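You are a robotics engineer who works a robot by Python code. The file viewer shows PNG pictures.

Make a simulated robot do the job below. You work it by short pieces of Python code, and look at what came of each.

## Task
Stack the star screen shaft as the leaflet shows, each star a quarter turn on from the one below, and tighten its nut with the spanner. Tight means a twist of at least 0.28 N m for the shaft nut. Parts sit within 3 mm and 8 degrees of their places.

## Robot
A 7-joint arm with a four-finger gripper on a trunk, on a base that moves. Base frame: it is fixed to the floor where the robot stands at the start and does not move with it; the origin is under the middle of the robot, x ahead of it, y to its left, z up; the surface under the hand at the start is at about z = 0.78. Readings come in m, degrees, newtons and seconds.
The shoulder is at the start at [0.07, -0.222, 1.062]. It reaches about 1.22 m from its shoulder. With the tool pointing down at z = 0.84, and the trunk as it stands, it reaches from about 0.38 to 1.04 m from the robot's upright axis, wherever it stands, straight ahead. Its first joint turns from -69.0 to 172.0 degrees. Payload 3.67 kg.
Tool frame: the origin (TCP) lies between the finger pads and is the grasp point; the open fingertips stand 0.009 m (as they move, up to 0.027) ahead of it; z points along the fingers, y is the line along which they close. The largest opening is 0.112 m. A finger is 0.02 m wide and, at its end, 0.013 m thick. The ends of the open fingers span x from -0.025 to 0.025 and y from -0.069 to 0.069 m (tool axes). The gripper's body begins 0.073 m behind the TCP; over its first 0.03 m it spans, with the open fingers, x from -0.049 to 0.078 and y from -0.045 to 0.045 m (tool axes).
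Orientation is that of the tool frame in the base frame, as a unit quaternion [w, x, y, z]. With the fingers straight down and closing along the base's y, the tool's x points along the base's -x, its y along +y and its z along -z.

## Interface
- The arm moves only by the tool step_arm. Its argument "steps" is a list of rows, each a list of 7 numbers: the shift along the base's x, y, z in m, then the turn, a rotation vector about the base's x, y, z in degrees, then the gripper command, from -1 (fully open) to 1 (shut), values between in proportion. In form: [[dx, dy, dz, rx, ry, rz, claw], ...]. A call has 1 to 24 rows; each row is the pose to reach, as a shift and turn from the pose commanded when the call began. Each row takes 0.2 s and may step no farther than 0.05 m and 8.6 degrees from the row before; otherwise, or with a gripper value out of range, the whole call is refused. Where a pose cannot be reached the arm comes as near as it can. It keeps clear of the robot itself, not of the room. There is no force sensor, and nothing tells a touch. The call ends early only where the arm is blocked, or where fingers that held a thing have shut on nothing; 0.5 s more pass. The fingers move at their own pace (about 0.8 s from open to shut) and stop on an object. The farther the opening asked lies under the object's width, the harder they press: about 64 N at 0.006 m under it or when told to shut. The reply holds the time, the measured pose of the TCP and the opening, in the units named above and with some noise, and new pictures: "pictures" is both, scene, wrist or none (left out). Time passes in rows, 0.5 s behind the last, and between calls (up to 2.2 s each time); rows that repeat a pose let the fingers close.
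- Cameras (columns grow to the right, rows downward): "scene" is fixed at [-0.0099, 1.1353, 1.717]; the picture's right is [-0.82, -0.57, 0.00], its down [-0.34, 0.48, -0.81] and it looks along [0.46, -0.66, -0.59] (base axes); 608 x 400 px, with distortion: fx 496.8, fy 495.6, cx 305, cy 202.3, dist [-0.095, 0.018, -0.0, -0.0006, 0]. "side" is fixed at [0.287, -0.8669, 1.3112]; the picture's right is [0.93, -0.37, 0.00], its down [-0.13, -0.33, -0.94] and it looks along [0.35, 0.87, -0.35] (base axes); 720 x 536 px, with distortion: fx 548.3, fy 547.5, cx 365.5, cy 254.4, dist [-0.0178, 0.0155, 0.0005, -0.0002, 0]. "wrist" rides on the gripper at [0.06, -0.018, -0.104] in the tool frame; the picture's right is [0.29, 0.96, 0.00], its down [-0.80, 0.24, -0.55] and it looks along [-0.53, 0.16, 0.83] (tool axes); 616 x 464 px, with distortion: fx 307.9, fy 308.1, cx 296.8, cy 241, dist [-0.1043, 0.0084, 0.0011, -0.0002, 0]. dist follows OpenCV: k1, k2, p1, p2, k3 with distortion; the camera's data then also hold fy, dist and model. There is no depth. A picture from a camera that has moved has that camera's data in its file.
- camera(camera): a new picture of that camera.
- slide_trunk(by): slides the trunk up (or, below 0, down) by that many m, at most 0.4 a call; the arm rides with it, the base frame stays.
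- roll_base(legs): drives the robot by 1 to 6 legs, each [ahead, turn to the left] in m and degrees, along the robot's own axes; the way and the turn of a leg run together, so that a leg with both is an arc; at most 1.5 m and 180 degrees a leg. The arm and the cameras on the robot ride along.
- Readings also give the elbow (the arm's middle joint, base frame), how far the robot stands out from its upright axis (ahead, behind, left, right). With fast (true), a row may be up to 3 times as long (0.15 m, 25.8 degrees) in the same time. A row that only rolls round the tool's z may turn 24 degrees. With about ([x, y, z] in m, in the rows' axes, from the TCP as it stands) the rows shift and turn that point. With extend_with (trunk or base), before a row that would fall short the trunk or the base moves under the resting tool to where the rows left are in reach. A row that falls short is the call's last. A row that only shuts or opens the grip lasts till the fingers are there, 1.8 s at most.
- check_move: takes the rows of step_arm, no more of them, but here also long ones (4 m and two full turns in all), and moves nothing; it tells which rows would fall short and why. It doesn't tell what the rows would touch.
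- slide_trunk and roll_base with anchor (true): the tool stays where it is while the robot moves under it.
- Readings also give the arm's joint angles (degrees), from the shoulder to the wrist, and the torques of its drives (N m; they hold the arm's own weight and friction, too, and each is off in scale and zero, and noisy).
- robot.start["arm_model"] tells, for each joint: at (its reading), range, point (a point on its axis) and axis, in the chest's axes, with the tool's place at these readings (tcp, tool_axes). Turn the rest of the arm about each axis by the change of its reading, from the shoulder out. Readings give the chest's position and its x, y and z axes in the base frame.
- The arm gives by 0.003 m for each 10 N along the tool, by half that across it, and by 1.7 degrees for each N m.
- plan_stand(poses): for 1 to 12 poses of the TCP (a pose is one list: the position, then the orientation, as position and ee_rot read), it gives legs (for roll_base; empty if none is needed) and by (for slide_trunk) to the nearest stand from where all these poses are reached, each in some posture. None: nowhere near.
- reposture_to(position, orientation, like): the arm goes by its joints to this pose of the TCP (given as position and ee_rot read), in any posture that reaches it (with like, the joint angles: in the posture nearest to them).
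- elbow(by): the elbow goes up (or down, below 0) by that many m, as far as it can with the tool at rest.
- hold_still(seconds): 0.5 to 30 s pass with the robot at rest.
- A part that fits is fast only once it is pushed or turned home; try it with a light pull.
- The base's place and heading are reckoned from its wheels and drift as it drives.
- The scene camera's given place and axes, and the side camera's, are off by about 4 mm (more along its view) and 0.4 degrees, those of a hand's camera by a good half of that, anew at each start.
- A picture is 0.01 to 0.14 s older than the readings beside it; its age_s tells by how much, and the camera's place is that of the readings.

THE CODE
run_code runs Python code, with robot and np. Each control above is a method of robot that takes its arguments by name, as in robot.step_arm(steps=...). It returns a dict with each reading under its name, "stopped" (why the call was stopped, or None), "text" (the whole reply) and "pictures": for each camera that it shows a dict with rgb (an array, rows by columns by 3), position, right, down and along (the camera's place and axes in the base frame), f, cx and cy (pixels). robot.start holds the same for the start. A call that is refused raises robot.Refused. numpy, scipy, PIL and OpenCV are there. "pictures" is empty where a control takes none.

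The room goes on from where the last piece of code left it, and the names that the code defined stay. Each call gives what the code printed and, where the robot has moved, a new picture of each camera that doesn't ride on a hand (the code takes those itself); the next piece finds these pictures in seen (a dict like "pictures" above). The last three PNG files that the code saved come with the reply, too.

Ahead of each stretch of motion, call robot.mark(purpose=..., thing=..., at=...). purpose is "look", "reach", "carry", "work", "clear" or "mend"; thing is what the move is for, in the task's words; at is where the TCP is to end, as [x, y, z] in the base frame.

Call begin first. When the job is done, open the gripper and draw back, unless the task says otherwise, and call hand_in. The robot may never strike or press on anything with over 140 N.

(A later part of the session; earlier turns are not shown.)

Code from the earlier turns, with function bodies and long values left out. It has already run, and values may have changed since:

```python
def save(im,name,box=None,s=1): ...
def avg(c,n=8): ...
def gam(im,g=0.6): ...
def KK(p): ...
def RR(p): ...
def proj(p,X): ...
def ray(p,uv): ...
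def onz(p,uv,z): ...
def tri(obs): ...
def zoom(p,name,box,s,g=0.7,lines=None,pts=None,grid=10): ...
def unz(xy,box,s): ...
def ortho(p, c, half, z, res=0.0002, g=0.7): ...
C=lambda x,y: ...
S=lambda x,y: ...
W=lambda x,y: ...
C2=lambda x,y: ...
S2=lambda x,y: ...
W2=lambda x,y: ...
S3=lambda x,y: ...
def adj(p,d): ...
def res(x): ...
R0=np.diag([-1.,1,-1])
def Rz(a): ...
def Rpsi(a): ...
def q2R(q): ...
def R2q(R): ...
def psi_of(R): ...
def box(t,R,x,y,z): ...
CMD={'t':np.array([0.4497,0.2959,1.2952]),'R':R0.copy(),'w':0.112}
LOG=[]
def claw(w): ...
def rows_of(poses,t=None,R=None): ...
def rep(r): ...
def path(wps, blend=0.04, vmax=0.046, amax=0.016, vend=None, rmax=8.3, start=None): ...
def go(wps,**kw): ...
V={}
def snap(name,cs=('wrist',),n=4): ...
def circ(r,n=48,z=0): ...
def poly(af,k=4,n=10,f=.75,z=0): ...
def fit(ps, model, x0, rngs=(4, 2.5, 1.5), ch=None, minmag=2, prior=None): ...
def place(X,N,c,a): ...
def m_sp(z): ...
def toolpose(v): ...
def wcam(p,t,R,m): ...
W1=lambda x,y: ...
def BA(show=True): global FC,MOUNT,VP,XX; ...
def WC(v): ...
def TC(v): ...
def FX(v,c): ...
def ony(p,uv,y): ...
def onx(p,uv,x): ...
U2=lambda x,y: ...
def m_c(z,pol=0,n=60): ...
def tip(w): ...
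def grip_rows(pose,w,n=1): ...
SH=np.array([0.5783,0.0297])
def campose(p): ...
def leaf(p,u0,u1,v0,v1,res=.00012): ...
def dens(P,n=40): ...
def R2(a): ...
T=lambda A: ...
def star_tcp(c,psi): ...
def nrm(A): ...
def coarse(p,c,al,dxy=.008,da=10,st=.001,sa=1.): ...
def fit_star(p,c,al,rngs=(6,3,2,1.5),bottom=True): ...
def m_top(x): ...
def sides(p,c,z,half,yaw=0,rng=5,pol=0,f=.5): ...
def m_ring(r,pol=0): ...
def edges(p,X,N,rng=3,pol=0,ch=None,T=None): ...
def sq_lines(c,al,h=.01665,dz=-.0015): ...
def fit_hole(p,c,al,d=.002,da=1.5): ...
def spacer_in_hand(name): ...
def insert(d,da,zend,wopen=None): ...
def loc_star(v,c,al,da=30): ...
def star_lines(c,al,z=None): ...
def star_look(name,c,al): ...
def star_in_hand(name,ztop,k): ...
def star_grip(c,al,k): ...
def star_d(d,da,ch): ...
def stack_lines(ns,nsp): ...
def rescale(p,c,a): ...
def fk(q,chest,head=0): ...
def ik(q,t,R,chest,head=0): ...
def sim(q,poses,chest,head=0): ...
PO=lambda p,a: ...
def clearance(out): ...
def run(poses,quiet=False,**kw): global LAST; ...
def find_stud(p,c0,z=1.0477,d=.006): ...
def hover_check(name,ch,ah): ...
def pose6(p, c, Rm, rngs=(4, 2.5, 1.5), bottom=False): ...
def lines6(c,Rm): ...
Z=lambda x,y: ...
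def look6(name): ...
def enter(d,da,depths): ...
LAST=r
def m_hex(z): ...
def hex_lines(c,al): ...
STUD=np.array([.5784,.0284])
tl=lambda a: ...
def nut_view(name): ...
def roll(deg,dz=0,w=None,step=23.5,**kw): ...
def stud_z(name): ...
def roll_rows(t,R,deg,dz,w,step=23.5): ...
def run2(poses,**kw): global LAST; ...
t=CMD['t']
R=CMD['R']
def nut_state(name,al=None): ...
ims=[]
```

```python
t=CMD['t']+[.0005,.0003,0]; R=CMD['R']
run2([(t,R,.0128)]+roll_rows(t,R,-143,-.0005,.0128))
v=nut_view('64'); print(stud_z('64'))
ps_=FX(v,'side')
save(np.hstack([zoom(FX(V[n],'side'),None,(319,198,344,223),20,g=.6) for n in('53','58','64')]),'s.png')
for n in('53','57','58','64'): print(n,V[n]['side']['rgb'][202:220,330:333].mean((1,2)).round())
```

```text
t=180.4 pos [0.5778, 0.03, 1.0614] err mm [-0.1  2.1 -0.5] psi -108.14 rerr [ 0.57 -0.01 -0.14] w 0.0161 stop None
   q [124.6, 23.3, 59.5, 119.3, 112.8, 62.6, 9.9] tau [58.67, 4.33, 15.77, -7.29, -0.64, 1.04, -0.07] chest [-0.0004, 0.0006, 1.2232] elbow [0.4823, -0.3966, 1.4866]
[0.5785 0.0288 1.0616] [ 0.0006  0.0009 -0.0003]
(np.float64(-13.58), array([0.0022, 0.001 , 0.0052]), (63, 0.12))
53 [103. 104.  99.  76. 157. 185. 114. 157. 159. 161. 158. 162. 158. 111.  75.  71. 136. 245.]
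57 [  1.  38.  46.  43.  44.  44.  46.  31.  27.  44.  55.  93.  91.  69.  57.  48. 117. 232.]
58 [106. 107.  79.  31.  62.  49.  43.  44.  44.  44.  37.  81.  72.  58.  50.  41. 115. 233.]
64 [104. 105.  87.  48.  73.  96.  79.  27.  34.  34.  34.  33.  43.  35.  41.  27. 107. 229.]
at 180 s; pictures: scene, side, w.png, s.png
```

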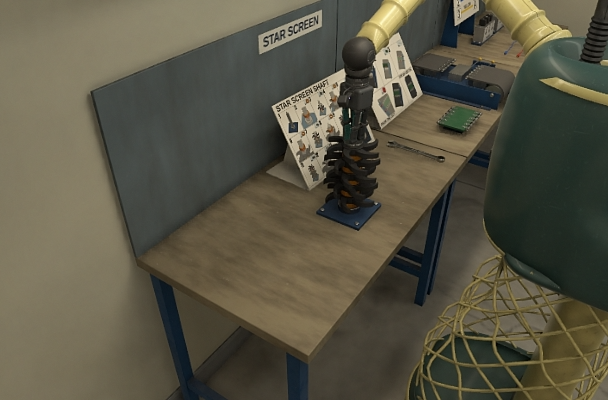

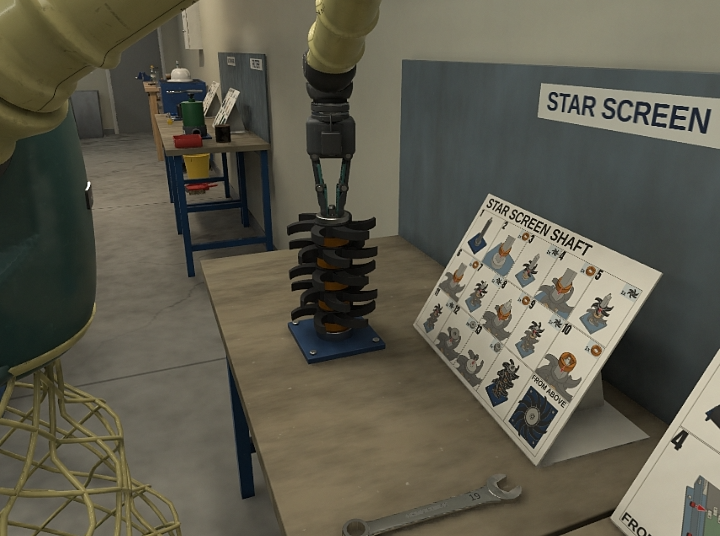

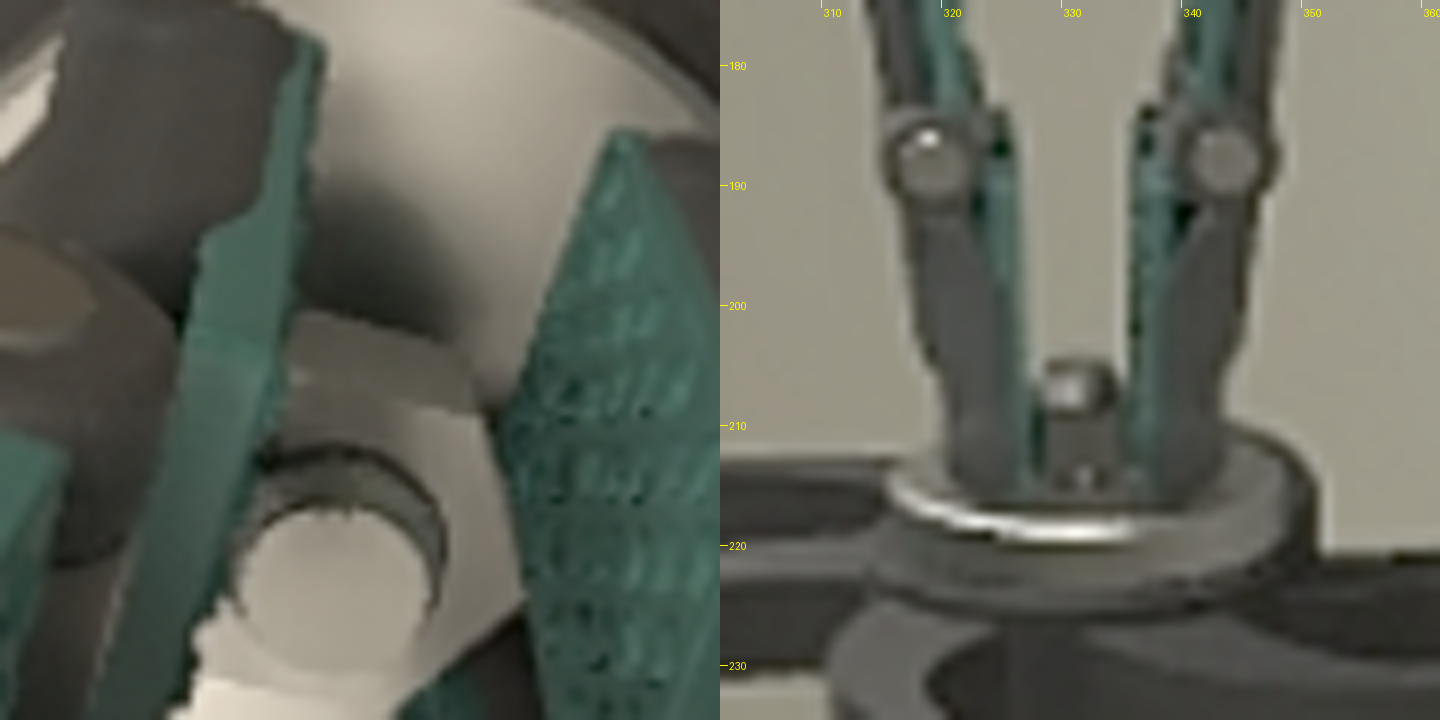

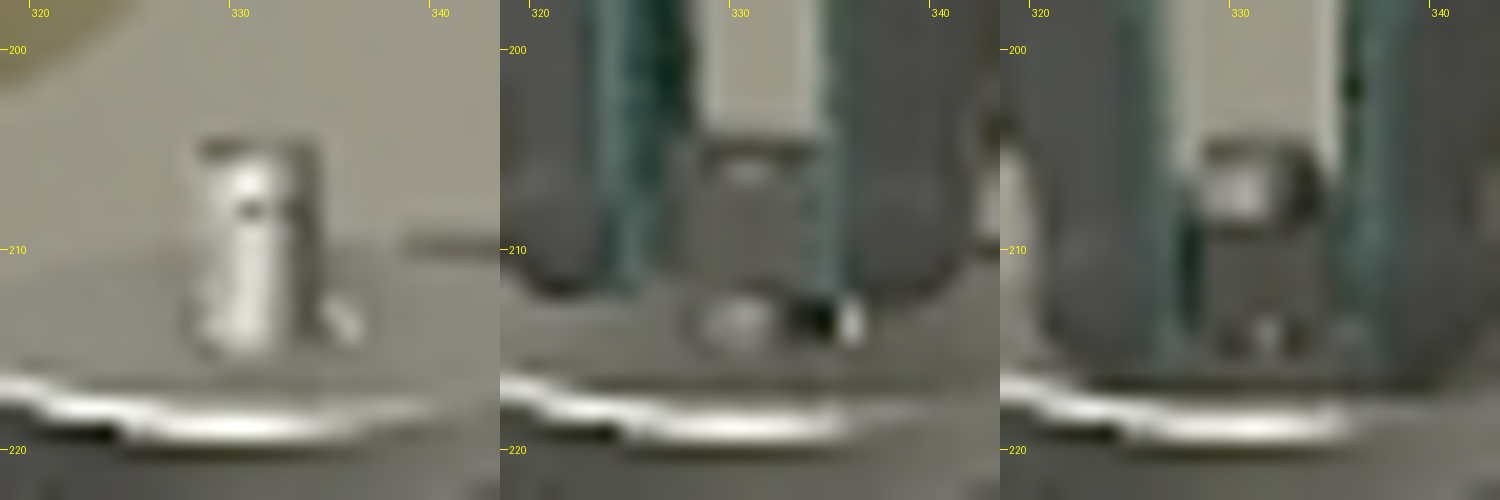

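```python
for n,z0 in(('60',-.0200),('62',-.0182)):
    p=TC(V[n]); out=[]
    for z in(z0,z0-.0096):
        X=np.array([[.0005-.0095,y,z] for y in np.linspace(-.001,.004,6)]); N=np.tile([-1.,0,0],(6,1)); u,_,m=edges(p,X,N,2.5,0); out.append(np.median([onx(p,q,-.009)[2] for q in u]))
    print(n,out,out[0]-out[1],stud_z(n)[0])
# washer top against stud top, from views on different sides
D=[]
for n in('52','58','59','60','61','62','63','64'):
    p=WC(V[n]); xs,q=find_stud(p,STUD,d=.003); ps=psi_of(V[n]['R'])
    X,N=circ(1,180); a=(np.degrees(np.arctan2(N[:,1],N[:,0]))-(ps+180)+180)%360-180; m=(a>-14)&(a<14)
    u,_,mg=edges(p,X[m]*.028+[xs[0]+.0006,xs[1]+.0003,1.0305],N[m],2.5,-1); Y=onz(p,u,1.0305)-[xs[0],xs[1],0]
    print(n,round(ps),xs,np.median(np.linalg.norm(Y[:,:2],axis=1))*1e3,mg.mean())
p=WC(V['52']); save(ortho(p,STUD,.032,1.0305,.00006),'o.png')
ps_=FX(V['64'],'side'); dirv=(ps_['position'][:2]-SH); dirv/=np.linalg.norm(dirv)
for r_,z in((0,1.0477),(-.005,1.0477),(.0095,1.042),(.0095,1.0324),(.0095,1.0305),(.0075,1.0305),(.028,1.0305),(-.028,1.0305)): print(r_,z,proj(ps_,[*(SH+r_*dirv),z]))
for n in('55','56'): print(n,V[n]['side']['rgb'][190:210,329:333].mean((1,2)).round())
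```

```text
60 [np.float64(-0.02023218868511336), np.float64(-0.030255041313918457)] 0.010022852628805097 -16.81
62 [np.float64(-0.018482974762783155), np.float64(-0.028636168801763673)] 0.010153194038980518 -13.48
52 -100 [0.5784 0.0284 0.005 ] 28.604158960137816 20.610374661693985
58 65 [0.5783 0.0282 0.0049] 27.419324204058267 42.235217678062945
59 -75 [0.5796 0.0284 0.0051] 29.238729620503072 0.2982467470853513
60 95 [0.5781 0.0286 0.005 ] 28.013161905805987 49.30440043993493
61 35 [0.5771 0.0286 0.005 ] 27.308295217019772 24.456629358972112
62 95 [0.5779 0.0286 0.0051] 28.204957792991806 38.95785669794879
63 35 [0.578  0.0289 0.005 ] 27.417535301336713 36.093028896171965
64 -108 [0.5788 0.0281 0.0051] 29.12910582835436 37.306922869397916
0 1.0477 [331.5862 205.0507]
-0.005 1.0477 [331.5723 204.2954]
0.0095 1.042 [331.6705 209.6331]
0.0095 1.0324 [331.7669 214.8707]
0.0095 1.0305 [331.7859 215.903 ]
0.0075 1.0305 [331.7799 215.5782]
0.028 1.0305 [331.8423 218.9684]
-0.028 1.0305 [331.6775 210.0138]
55 [102. 106. 106.  63.  22.  43.  50.  48.  49.  48.  41.  93. 108. 105.  85.  51. 107. 115.  91. 118.]
56 [105. 104. 105. 105. 105. 105. 105. 106. 108.  72.  12.  38.  48.  45.  45.  45.  41.  92.  55.  54.]
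at 180 s; pictures: o.png
```

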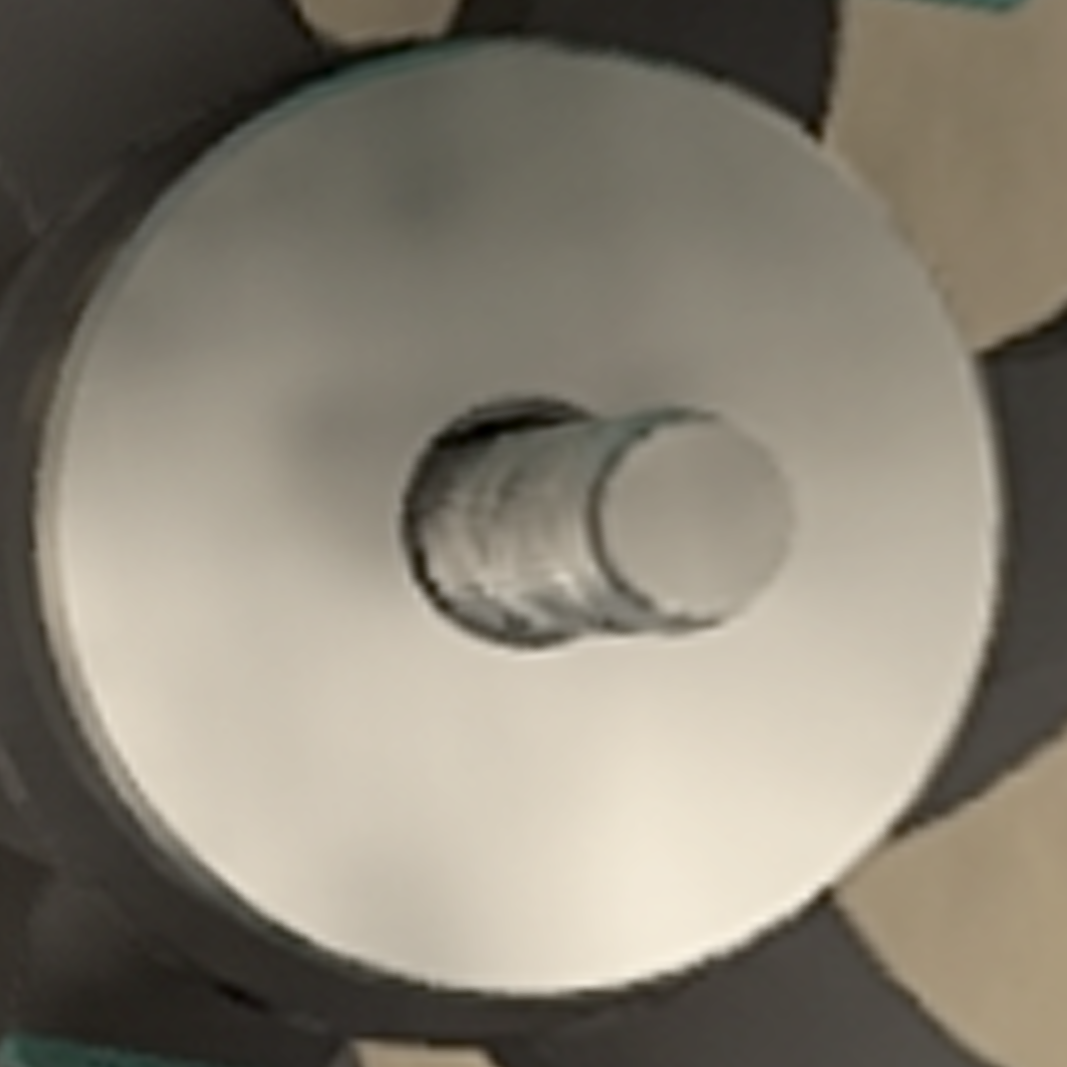

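```python
t=CMD['t']; R=CMD['R']
run2(roll_rows(t,R,-170,-.0008,.0128))
v=nut_view('65'); print(stud_z('65'))
ps_=FX(v,'side'); pc_=FX(V['53'],'scene')
save(np.hstack([ortho(ps_,[0.56,-0.42],0.13,0.788,0.0002)[:,400:900],ortho(pc_,[0.56,-0.42],0.13,0.788,0.0002)[:,400:900]]),'o.png')
zoom(ps_,'s.png',(430,460,540,530),12)
```

```text
t=182.4 pos [0.5788, 0.0302, 1.0589] err mm [ 0.9  2.3 -2.2] psi 81.56 rerr [ 0.01  0.16 -0.44] w 0.0161 stop None
   q [146.0, 3.3, 34.8, 119.1, 145.1, 38.8, 155.4] tau [53.45, 11.99, 2.34, -9.8, -0.97, 0.83, -0.05] chest [-0.0005, 0.0011, 1.2233] elbow [0.3847, -0.2304, 1.6389]
[0.5784 0.0289 1.06  ] [ 0.0005  0.001  -0.0011]
(np.float64(-12.53), array([0.0027, 0.0013, 0.0053]), (63, 0.1))
at 182 s; pictures: scene, side, w.png, o.png, s.png
```

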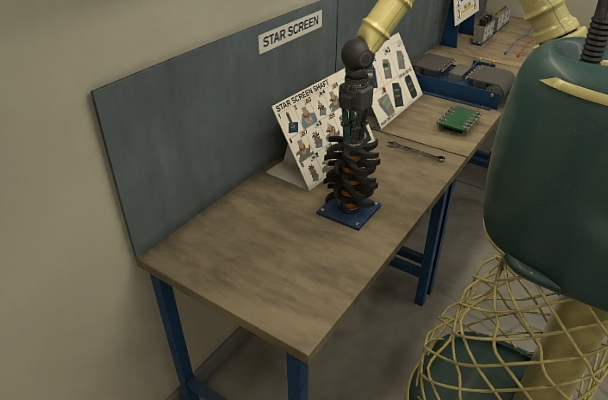

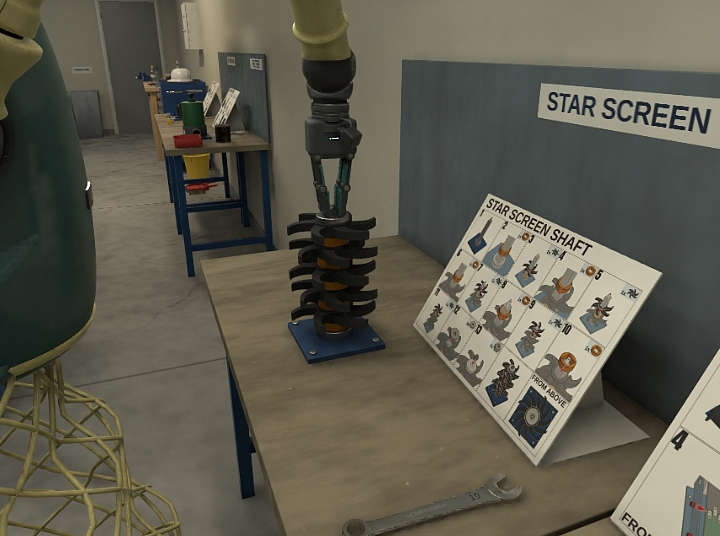

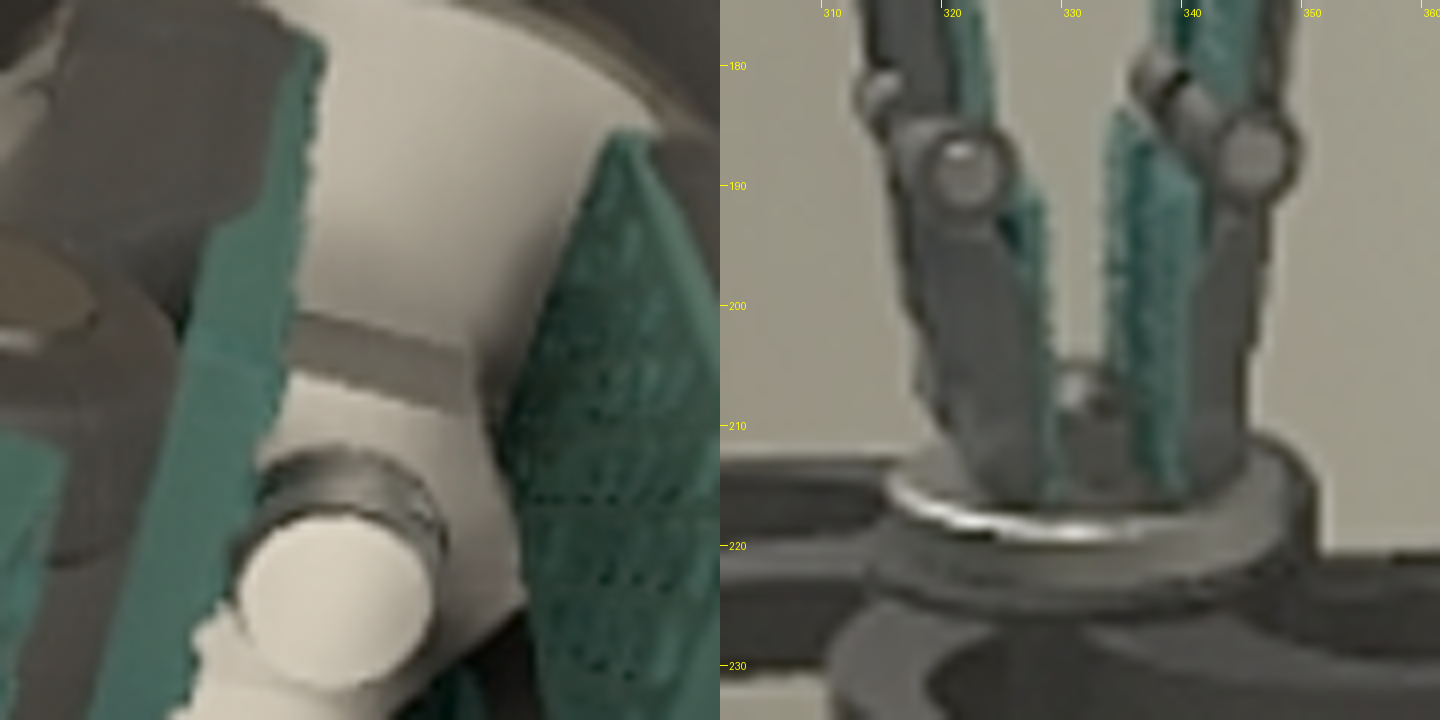

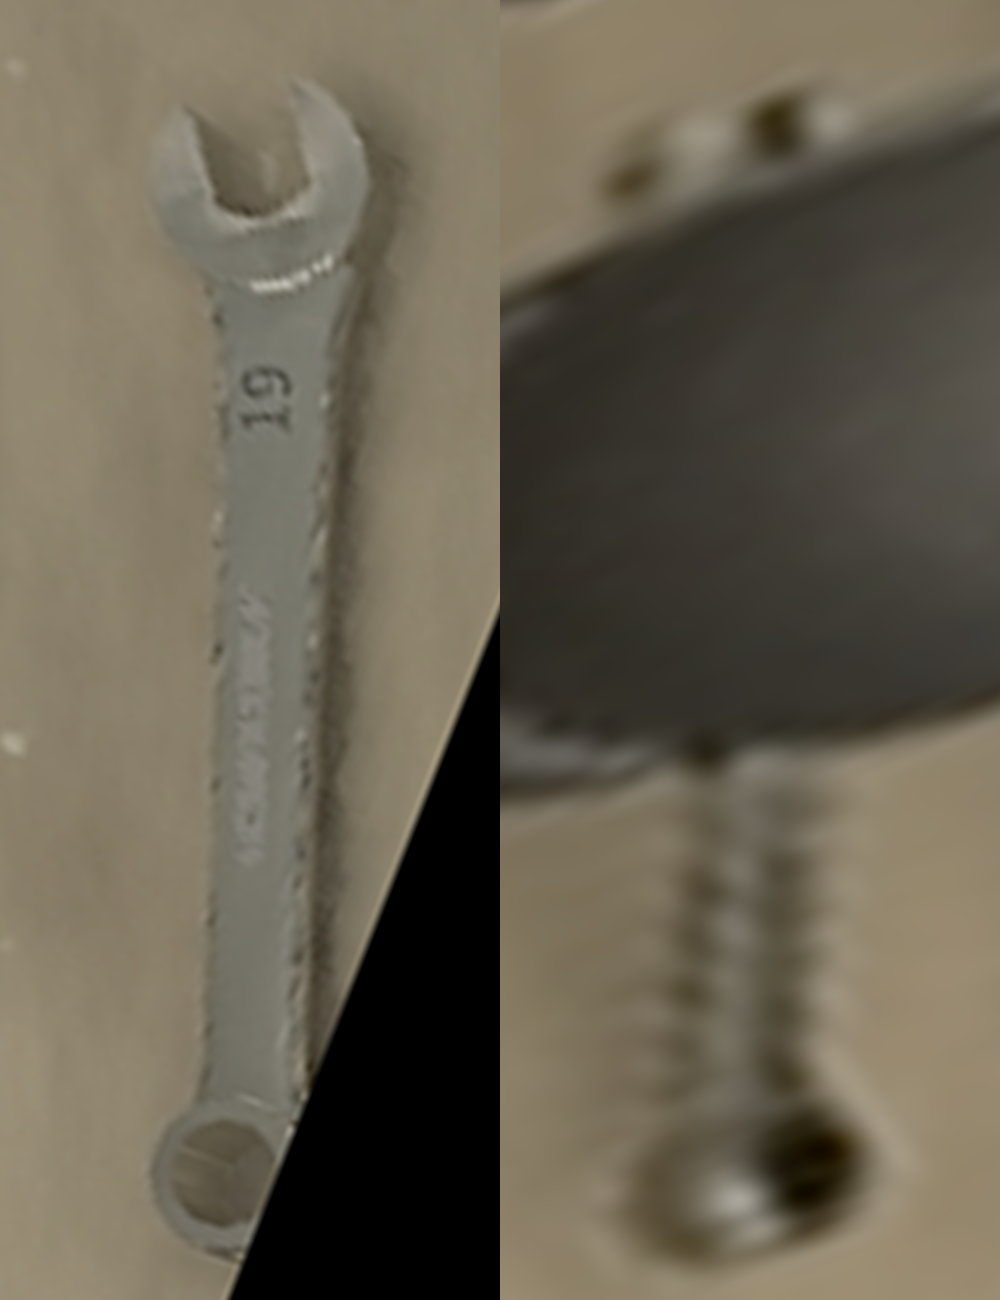

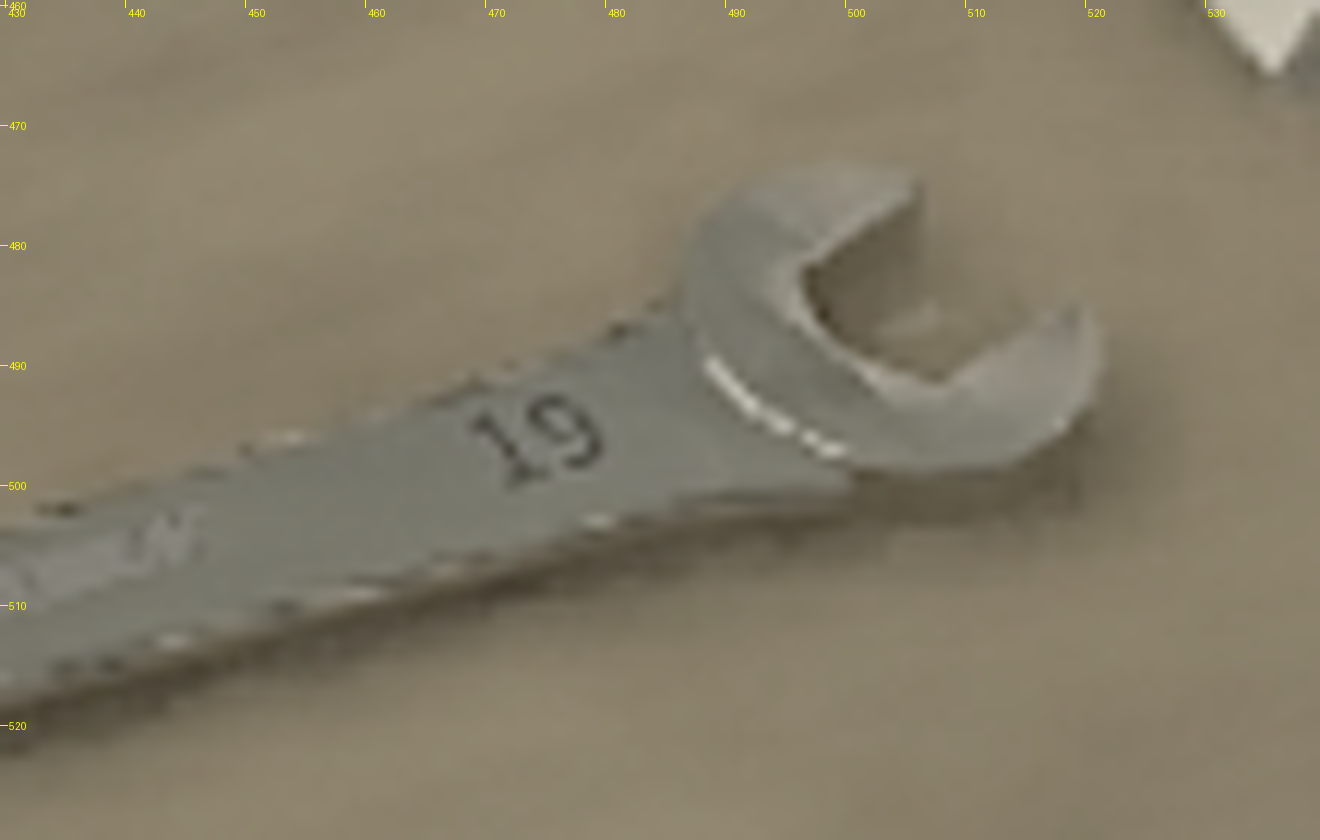

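```python
t=CMD['t']; R=CMD['R']
robot.mark(purpose='clear',thing='shaft nut',at=[t[0],t[1],1.10])
run2([(t,R,.030)])
v=snap('66',('wrist','side'),8)
gs=np.array([.596,-.425])
robot.mark(purpose='reach',thing='spanner',at=[*gs,0.809])
go([([t[0],t[1],1.105],-272,.032),([.585,-.14,1.09],-240,.034),([*gs,.90],-181.7,.034),([*gs,.832],None,.034)],blend=[.02,.05,.03],vend=.008)
v=snap('67',('wrist','side'),8); p=WC(v); tt,Rm=toolpose(v); print(tt-CMD['t'])
zoom(p,'w.png',(0,0,616,400),2,grid=0)
save(ortho(p,[.62,-.423],.06,.7875,.0001),'o.png')
p6,xs6,zn=nut_state('66'); zoom(p6,'w1.png',(262,160,337,245),9,grid=0,lines=hex_lines([xs6[0],xs6[1],zn],82)+hex_lines([xs6[0],xs6[1],zn-.01],82))
```

```text
t=183.2 pos [0.5791, 0.0278, 1.0609] err mm [ 1.2 -0.1 -0.2] psi 81.89 rerr [-0.42 -0.21 -0.11] w 0.0301 stop None
   q [146.2, 3.0, 34.7, 119.1, 144.9, 38.9, 155.3] tau [50.03, 9.17, 5.77, -7.04, -0.03, 0.37, 0.19] chest [-0.0003, 0.0004, 1.2234] elbow [0.3859, -0.2302, 1.6401]
18 rows
t=187.1 pos [0.5965, -0.4249, 0.8312] err mm [ 0.5  0.1 -0.8] psi 178.40 rerr [ 0.11 -0.23  0.1 ] w 0.0334 stop None
   q [130.1, 52.9, 13.5, 116.6, 95.6, 42.7, 46.7] tau [47.95, -14.88, 13.31, -0.49, -0.1, 0.41, -0.03] chest [-0.0003, -0.0005, 1.2223] elbow [0.3379, -0.6333, 1.4013]
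[ 0.0005 -0.0004 -0.001 ]
stud [0.5775 0.0292 0.005 ] (63, 0.11) nut top (np.float64(48.59104355959802), np.float64(1.0415999999999996))
at 187 s; pictures: scene, side, w.png, o.png, w1.png
```

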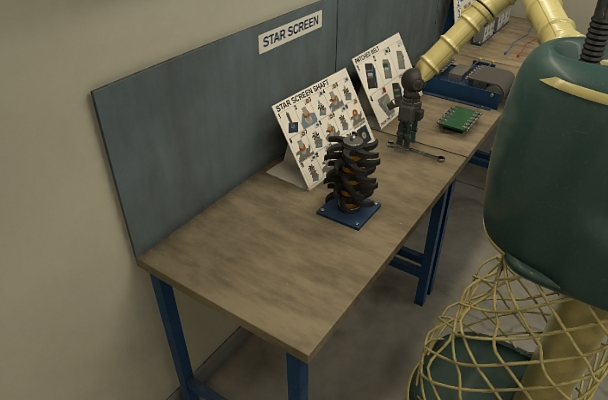

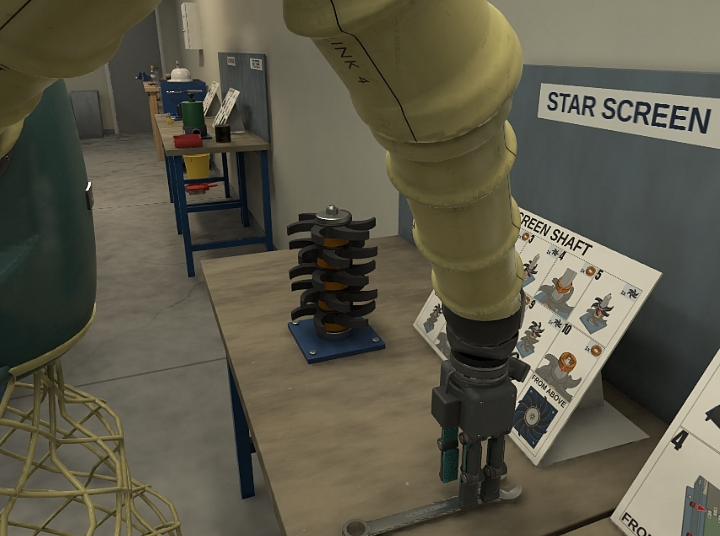

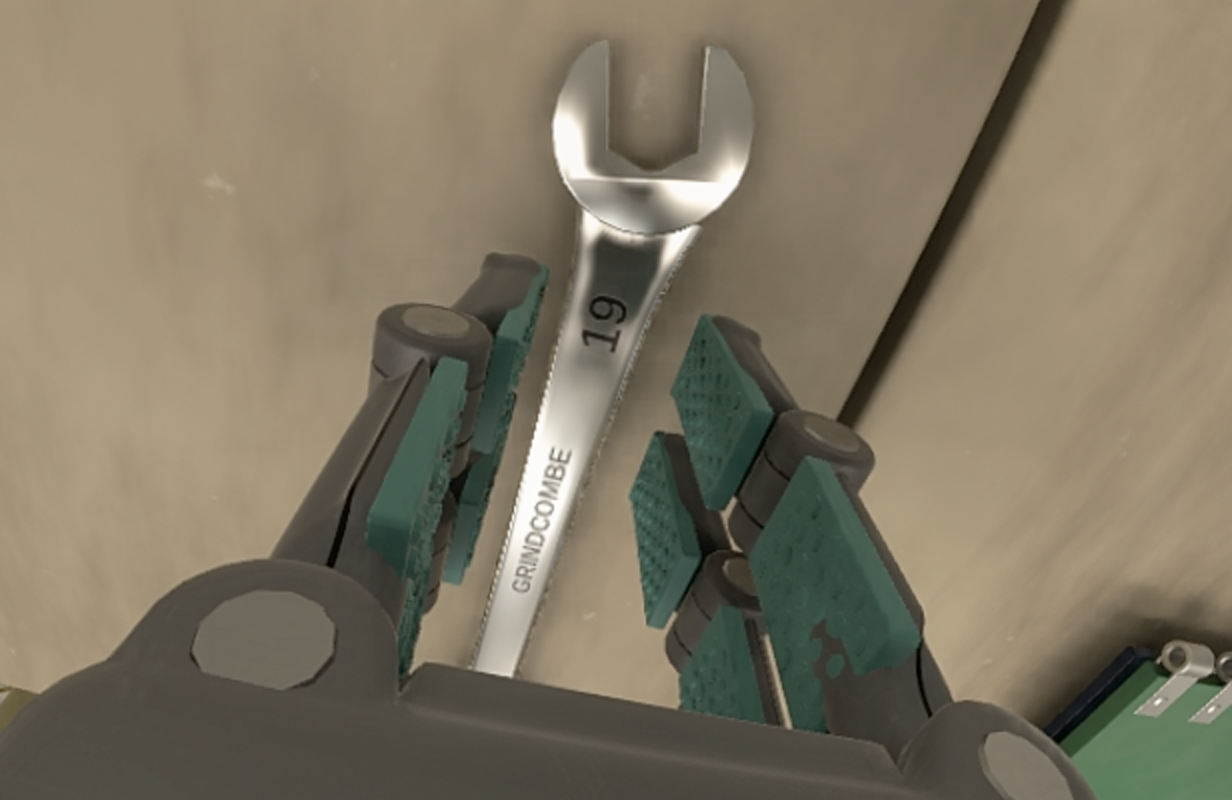

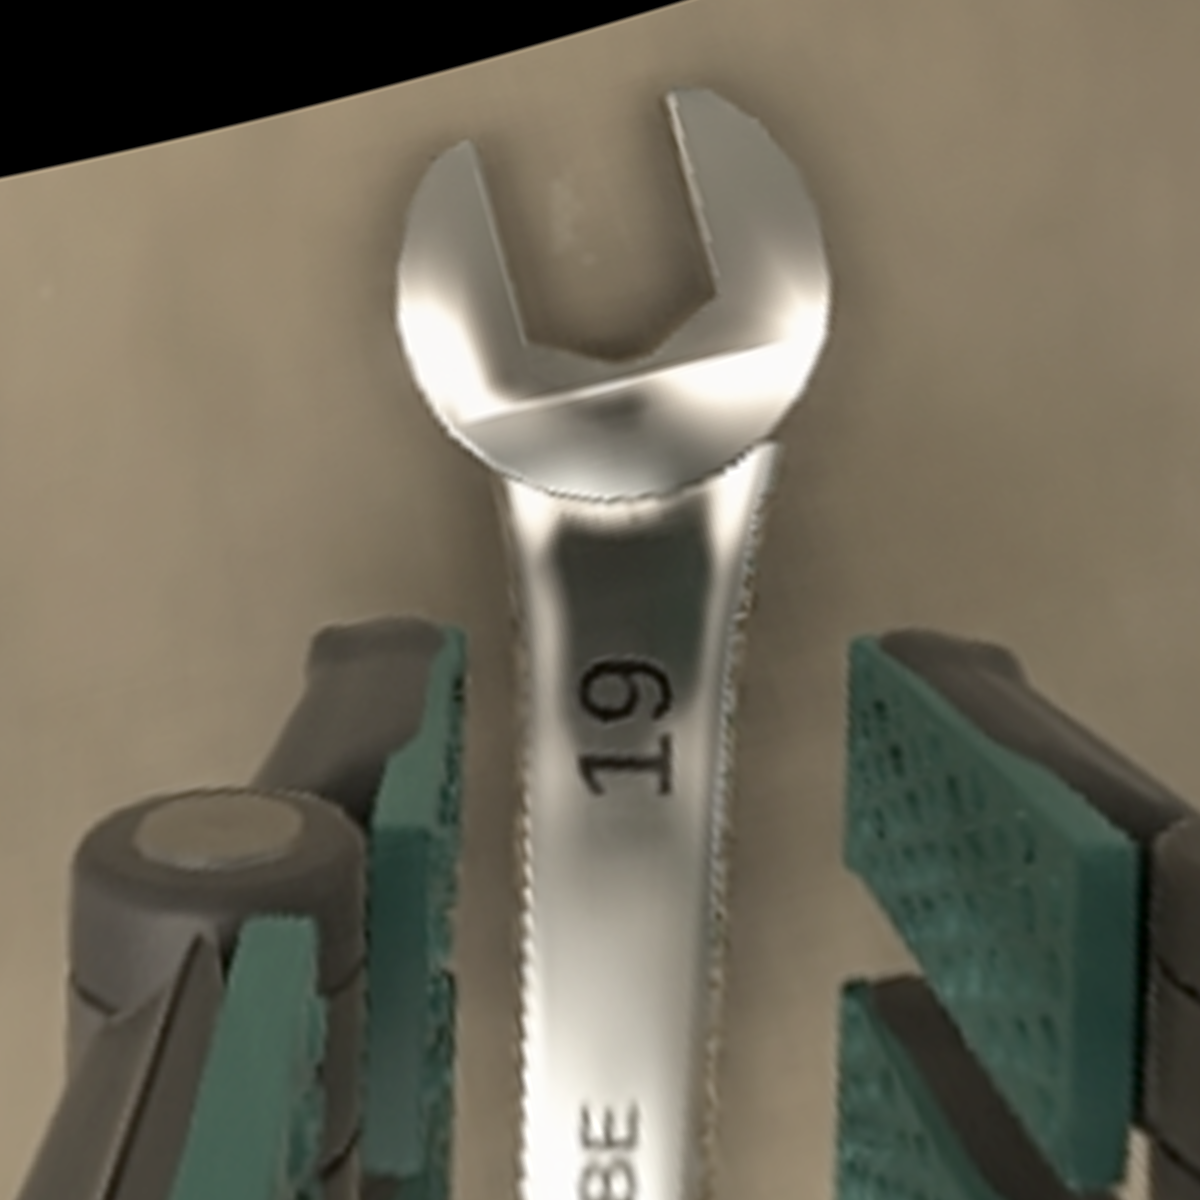

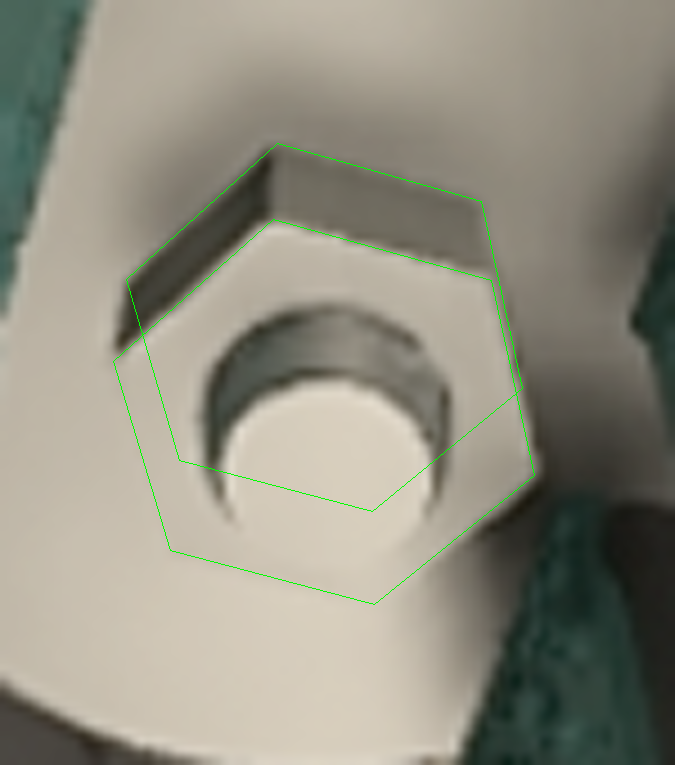

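```python
GS=np.array([.5890,-.4243,.8088])
ps=path([(GS,-181.5,.032)],vend=.005); run(ps+grip_rows(ps[-1],0.))
v=snap('68',('wrist','side'),8); p=TC(v); tt,Rm=toolpose(v); print(tt-CMD['t'])
zj=.7887-tt[2]; print(zj)
zoom(p,'w.png',(150,0,500,340),3,grid=0)
save(ortho(p,[-.066,0],.03,zj,.00006),'o.png')
zoom(FX(v,'side'),'s.png',(420,440,540,530),10)
```

```text
t=188.6 pos [0.5895, -0.4252, 0.8082] err mm [ 0.5 -0.9 -0.6] psi 178.40 rerr [ 0.11 -0.23 -0.1 ] w 0.0237 stop None
   q [127.5, 52.5, 13.3, 116.3, 93.3, 40.6, 48.5] tau [47.49, -13.87, 11.09, 0.34, 0.42, 0.32, 0.02] chest [-0.0002, -0.0003, 1.2223] elbow [0.3496, -0.6282, 1.3909]
[ 0.0012 -0.0017 -0.0011]
-0.019030507732774482
at 189 s; pictures: scene, side, w.png, o.png, s.png
```

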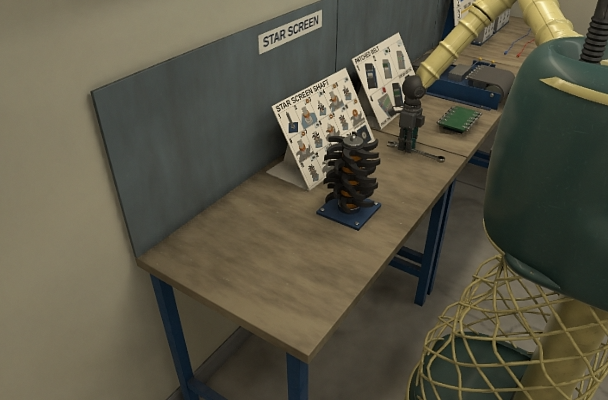

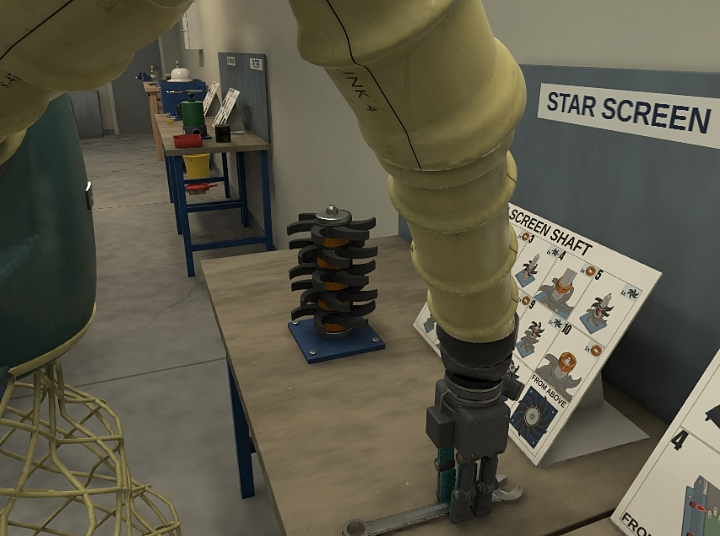

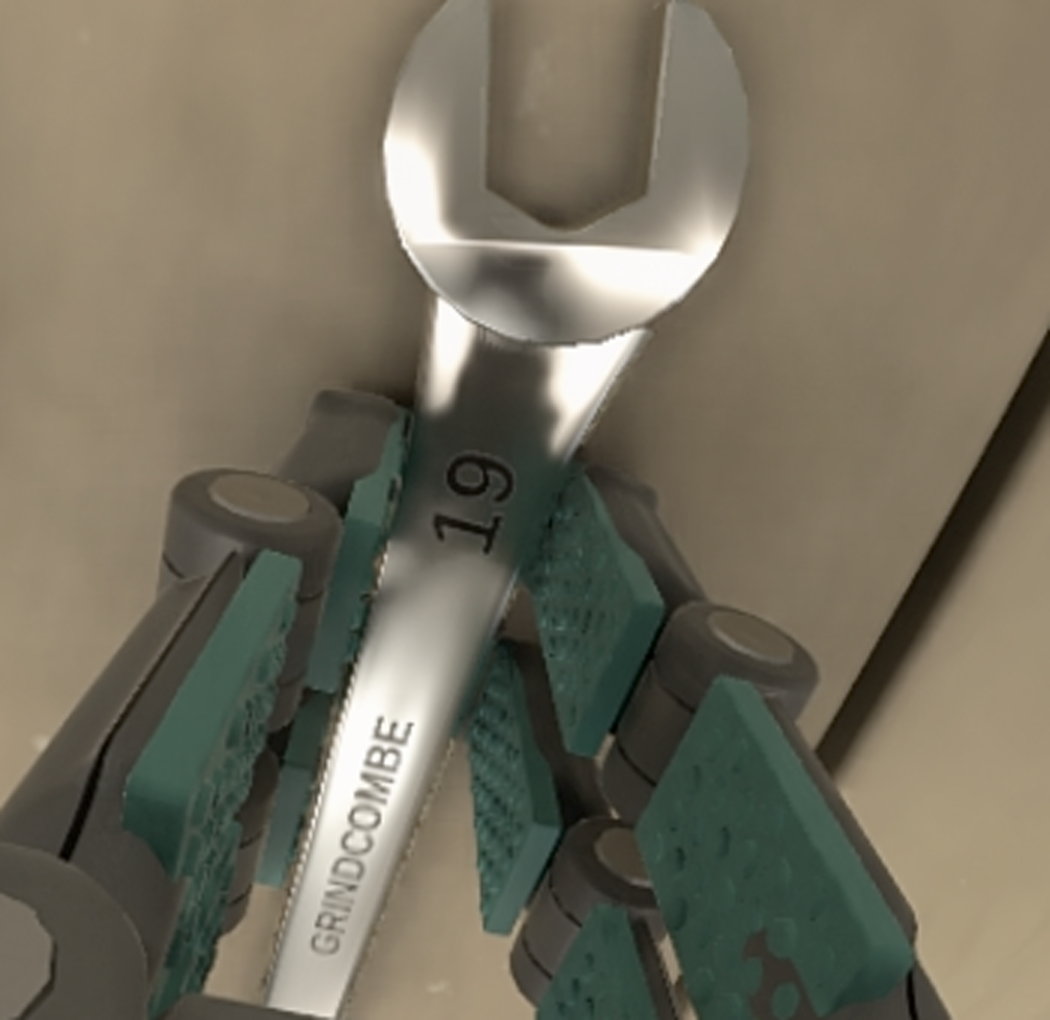

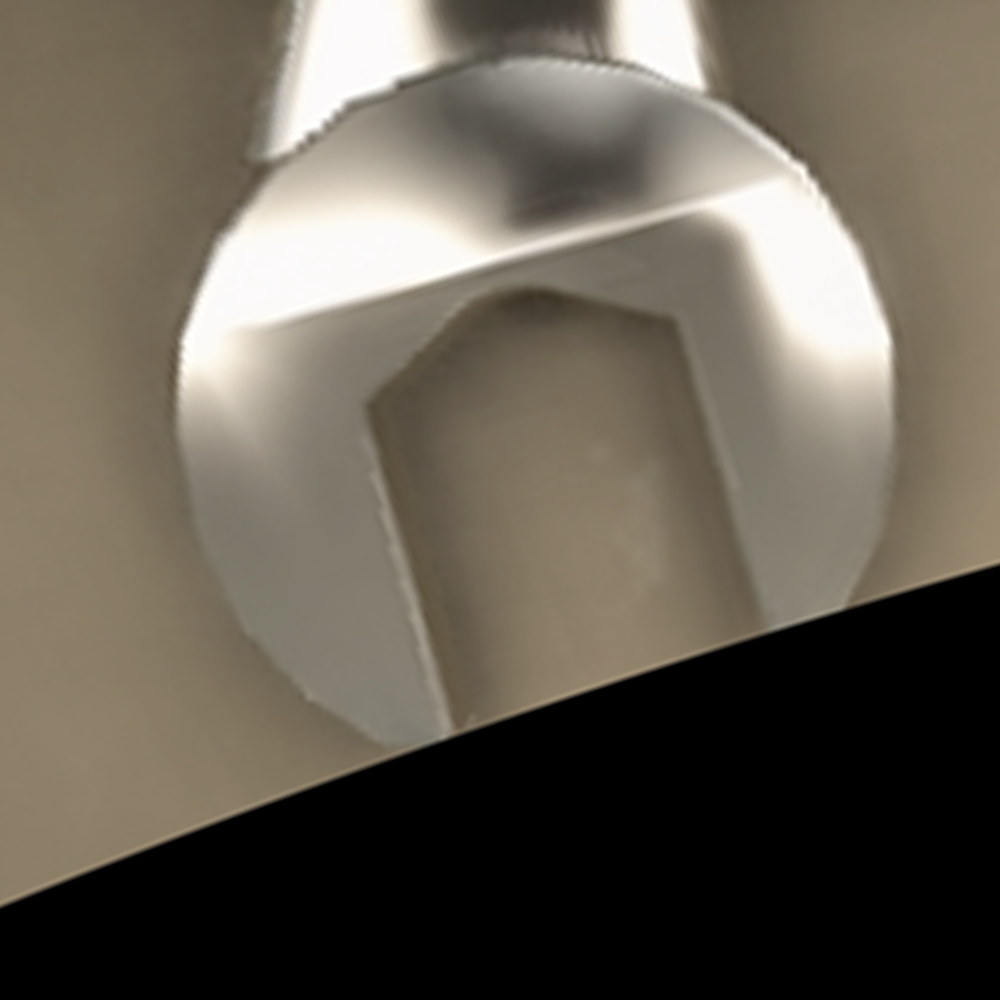

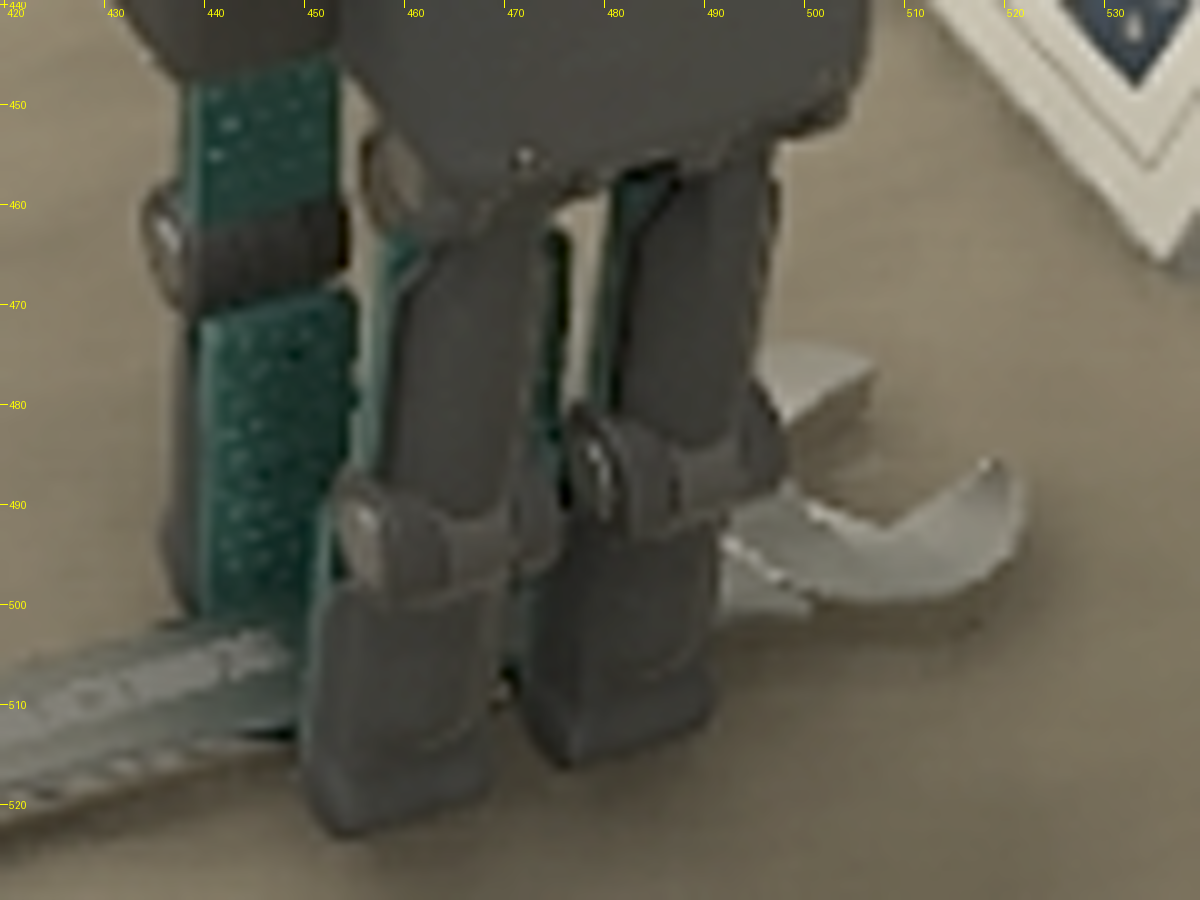

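```python
JH=np.array([-.0640,-.0031,-.019]); JA=195.2; NA=173.0
psi=NA-JA; g=STUD-[.0007,.0005]-R2(psi)@JH[:2]; t=CMD['t']; print(psi,g)
robot.mark(purpose='carry',thing='spanner',at=[*g,1.06])
go([([t[0],t[1],.86],-178,None),([.605,-.26,1.09],-105,None),([*g,1.105],psi-2,None),([*g,1.077],psi,None)],blend=[.025,.06,.015],vend=.007)
def jaw_lines(c,a):
    A=np.array([[.016,.0097,0],[-.0065,.0097,0],[-.0112,0,0],[-.0065,-.0097,0],[.016,-.0097,0]]); return [A@Rz(a).T+c]
def span_view(name,na):
    v=snap(name,('wrist','side'),8); p=WC(v); tt,Rm=toolpose(v); c=tt+Rm@R0.T@JH; a=JA+psi_of(Rm)
    xs,q=find_stud(p,c,d=.005); d=xs[:2]-c[:2]; print('err',tt-CMD['t'],'jaw',c,a,'stud',xs,q,'offset',d,'along/across',R2(-a)@d)
    bx=(270,0,410,120)
    save(np.hstack([zoom(p,None,bx,5,grid=0),zoom(p,None,bx,5,grid=0,lines=jaw_lines(c,a)+hex_lines([xs[0],xs[1],1.0414],na+30)+[m_c(1.0477)(xs)[0]])]),'w.png')
    zoom(FX(v,'side'),'s.png',(250,160,460,260),7,g=.6); return d,a
d,a=span_view('69',NA)
```

```text
-22.19999999999999 [0.6381 0.0066]
25 rows
t=193.9 pos [0.6417, 0.0067, 1.0802] err mm [ 3.6  0.1 -1. ] psi -22.49 rerr [0.31 0.4  0.02] w 0.0237 stop None
   q [123.8, 24.9, 59.4, 111.9, 115.2, 66.6, -84.4] tau [61.58, 3.0, 19.38, -5.96, -0.01, 0.32, 0.1] chest [0.0003, -0.0012, 1.2224] elbow [0.48, -0.4137, 1.4766]
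t=194.5 pos [0.6403, 0.0074, 1.0759] err mm [ 2.2  0.8 -1.1] psi -22.37 rerr [-0.07  0.25 -0.17] w 0.0237 stop None
   q [124.0, 24.5, 58.6, 112.2, 115.0, 66.0, -84.1] tau [61.9, 3.15, 19.37, -6.32, 0.04, 0.38, 0.08] chest [0.0004, -0.0013, 1.2222] elbow [0.484, -0.4094, 1.4782]
err [ 0.0013 -0.0002 -0.0015] jaw [0.579  0.0278 1.0567] 172.87104644221972 stud [0.5777 0.0289 0.005 ] (63, 0.1) offset [-0.0013  0.0011] along/across [ 0.0014 -0.0009]
at 195 s; pictures: scene, side, w.png, s.png
```

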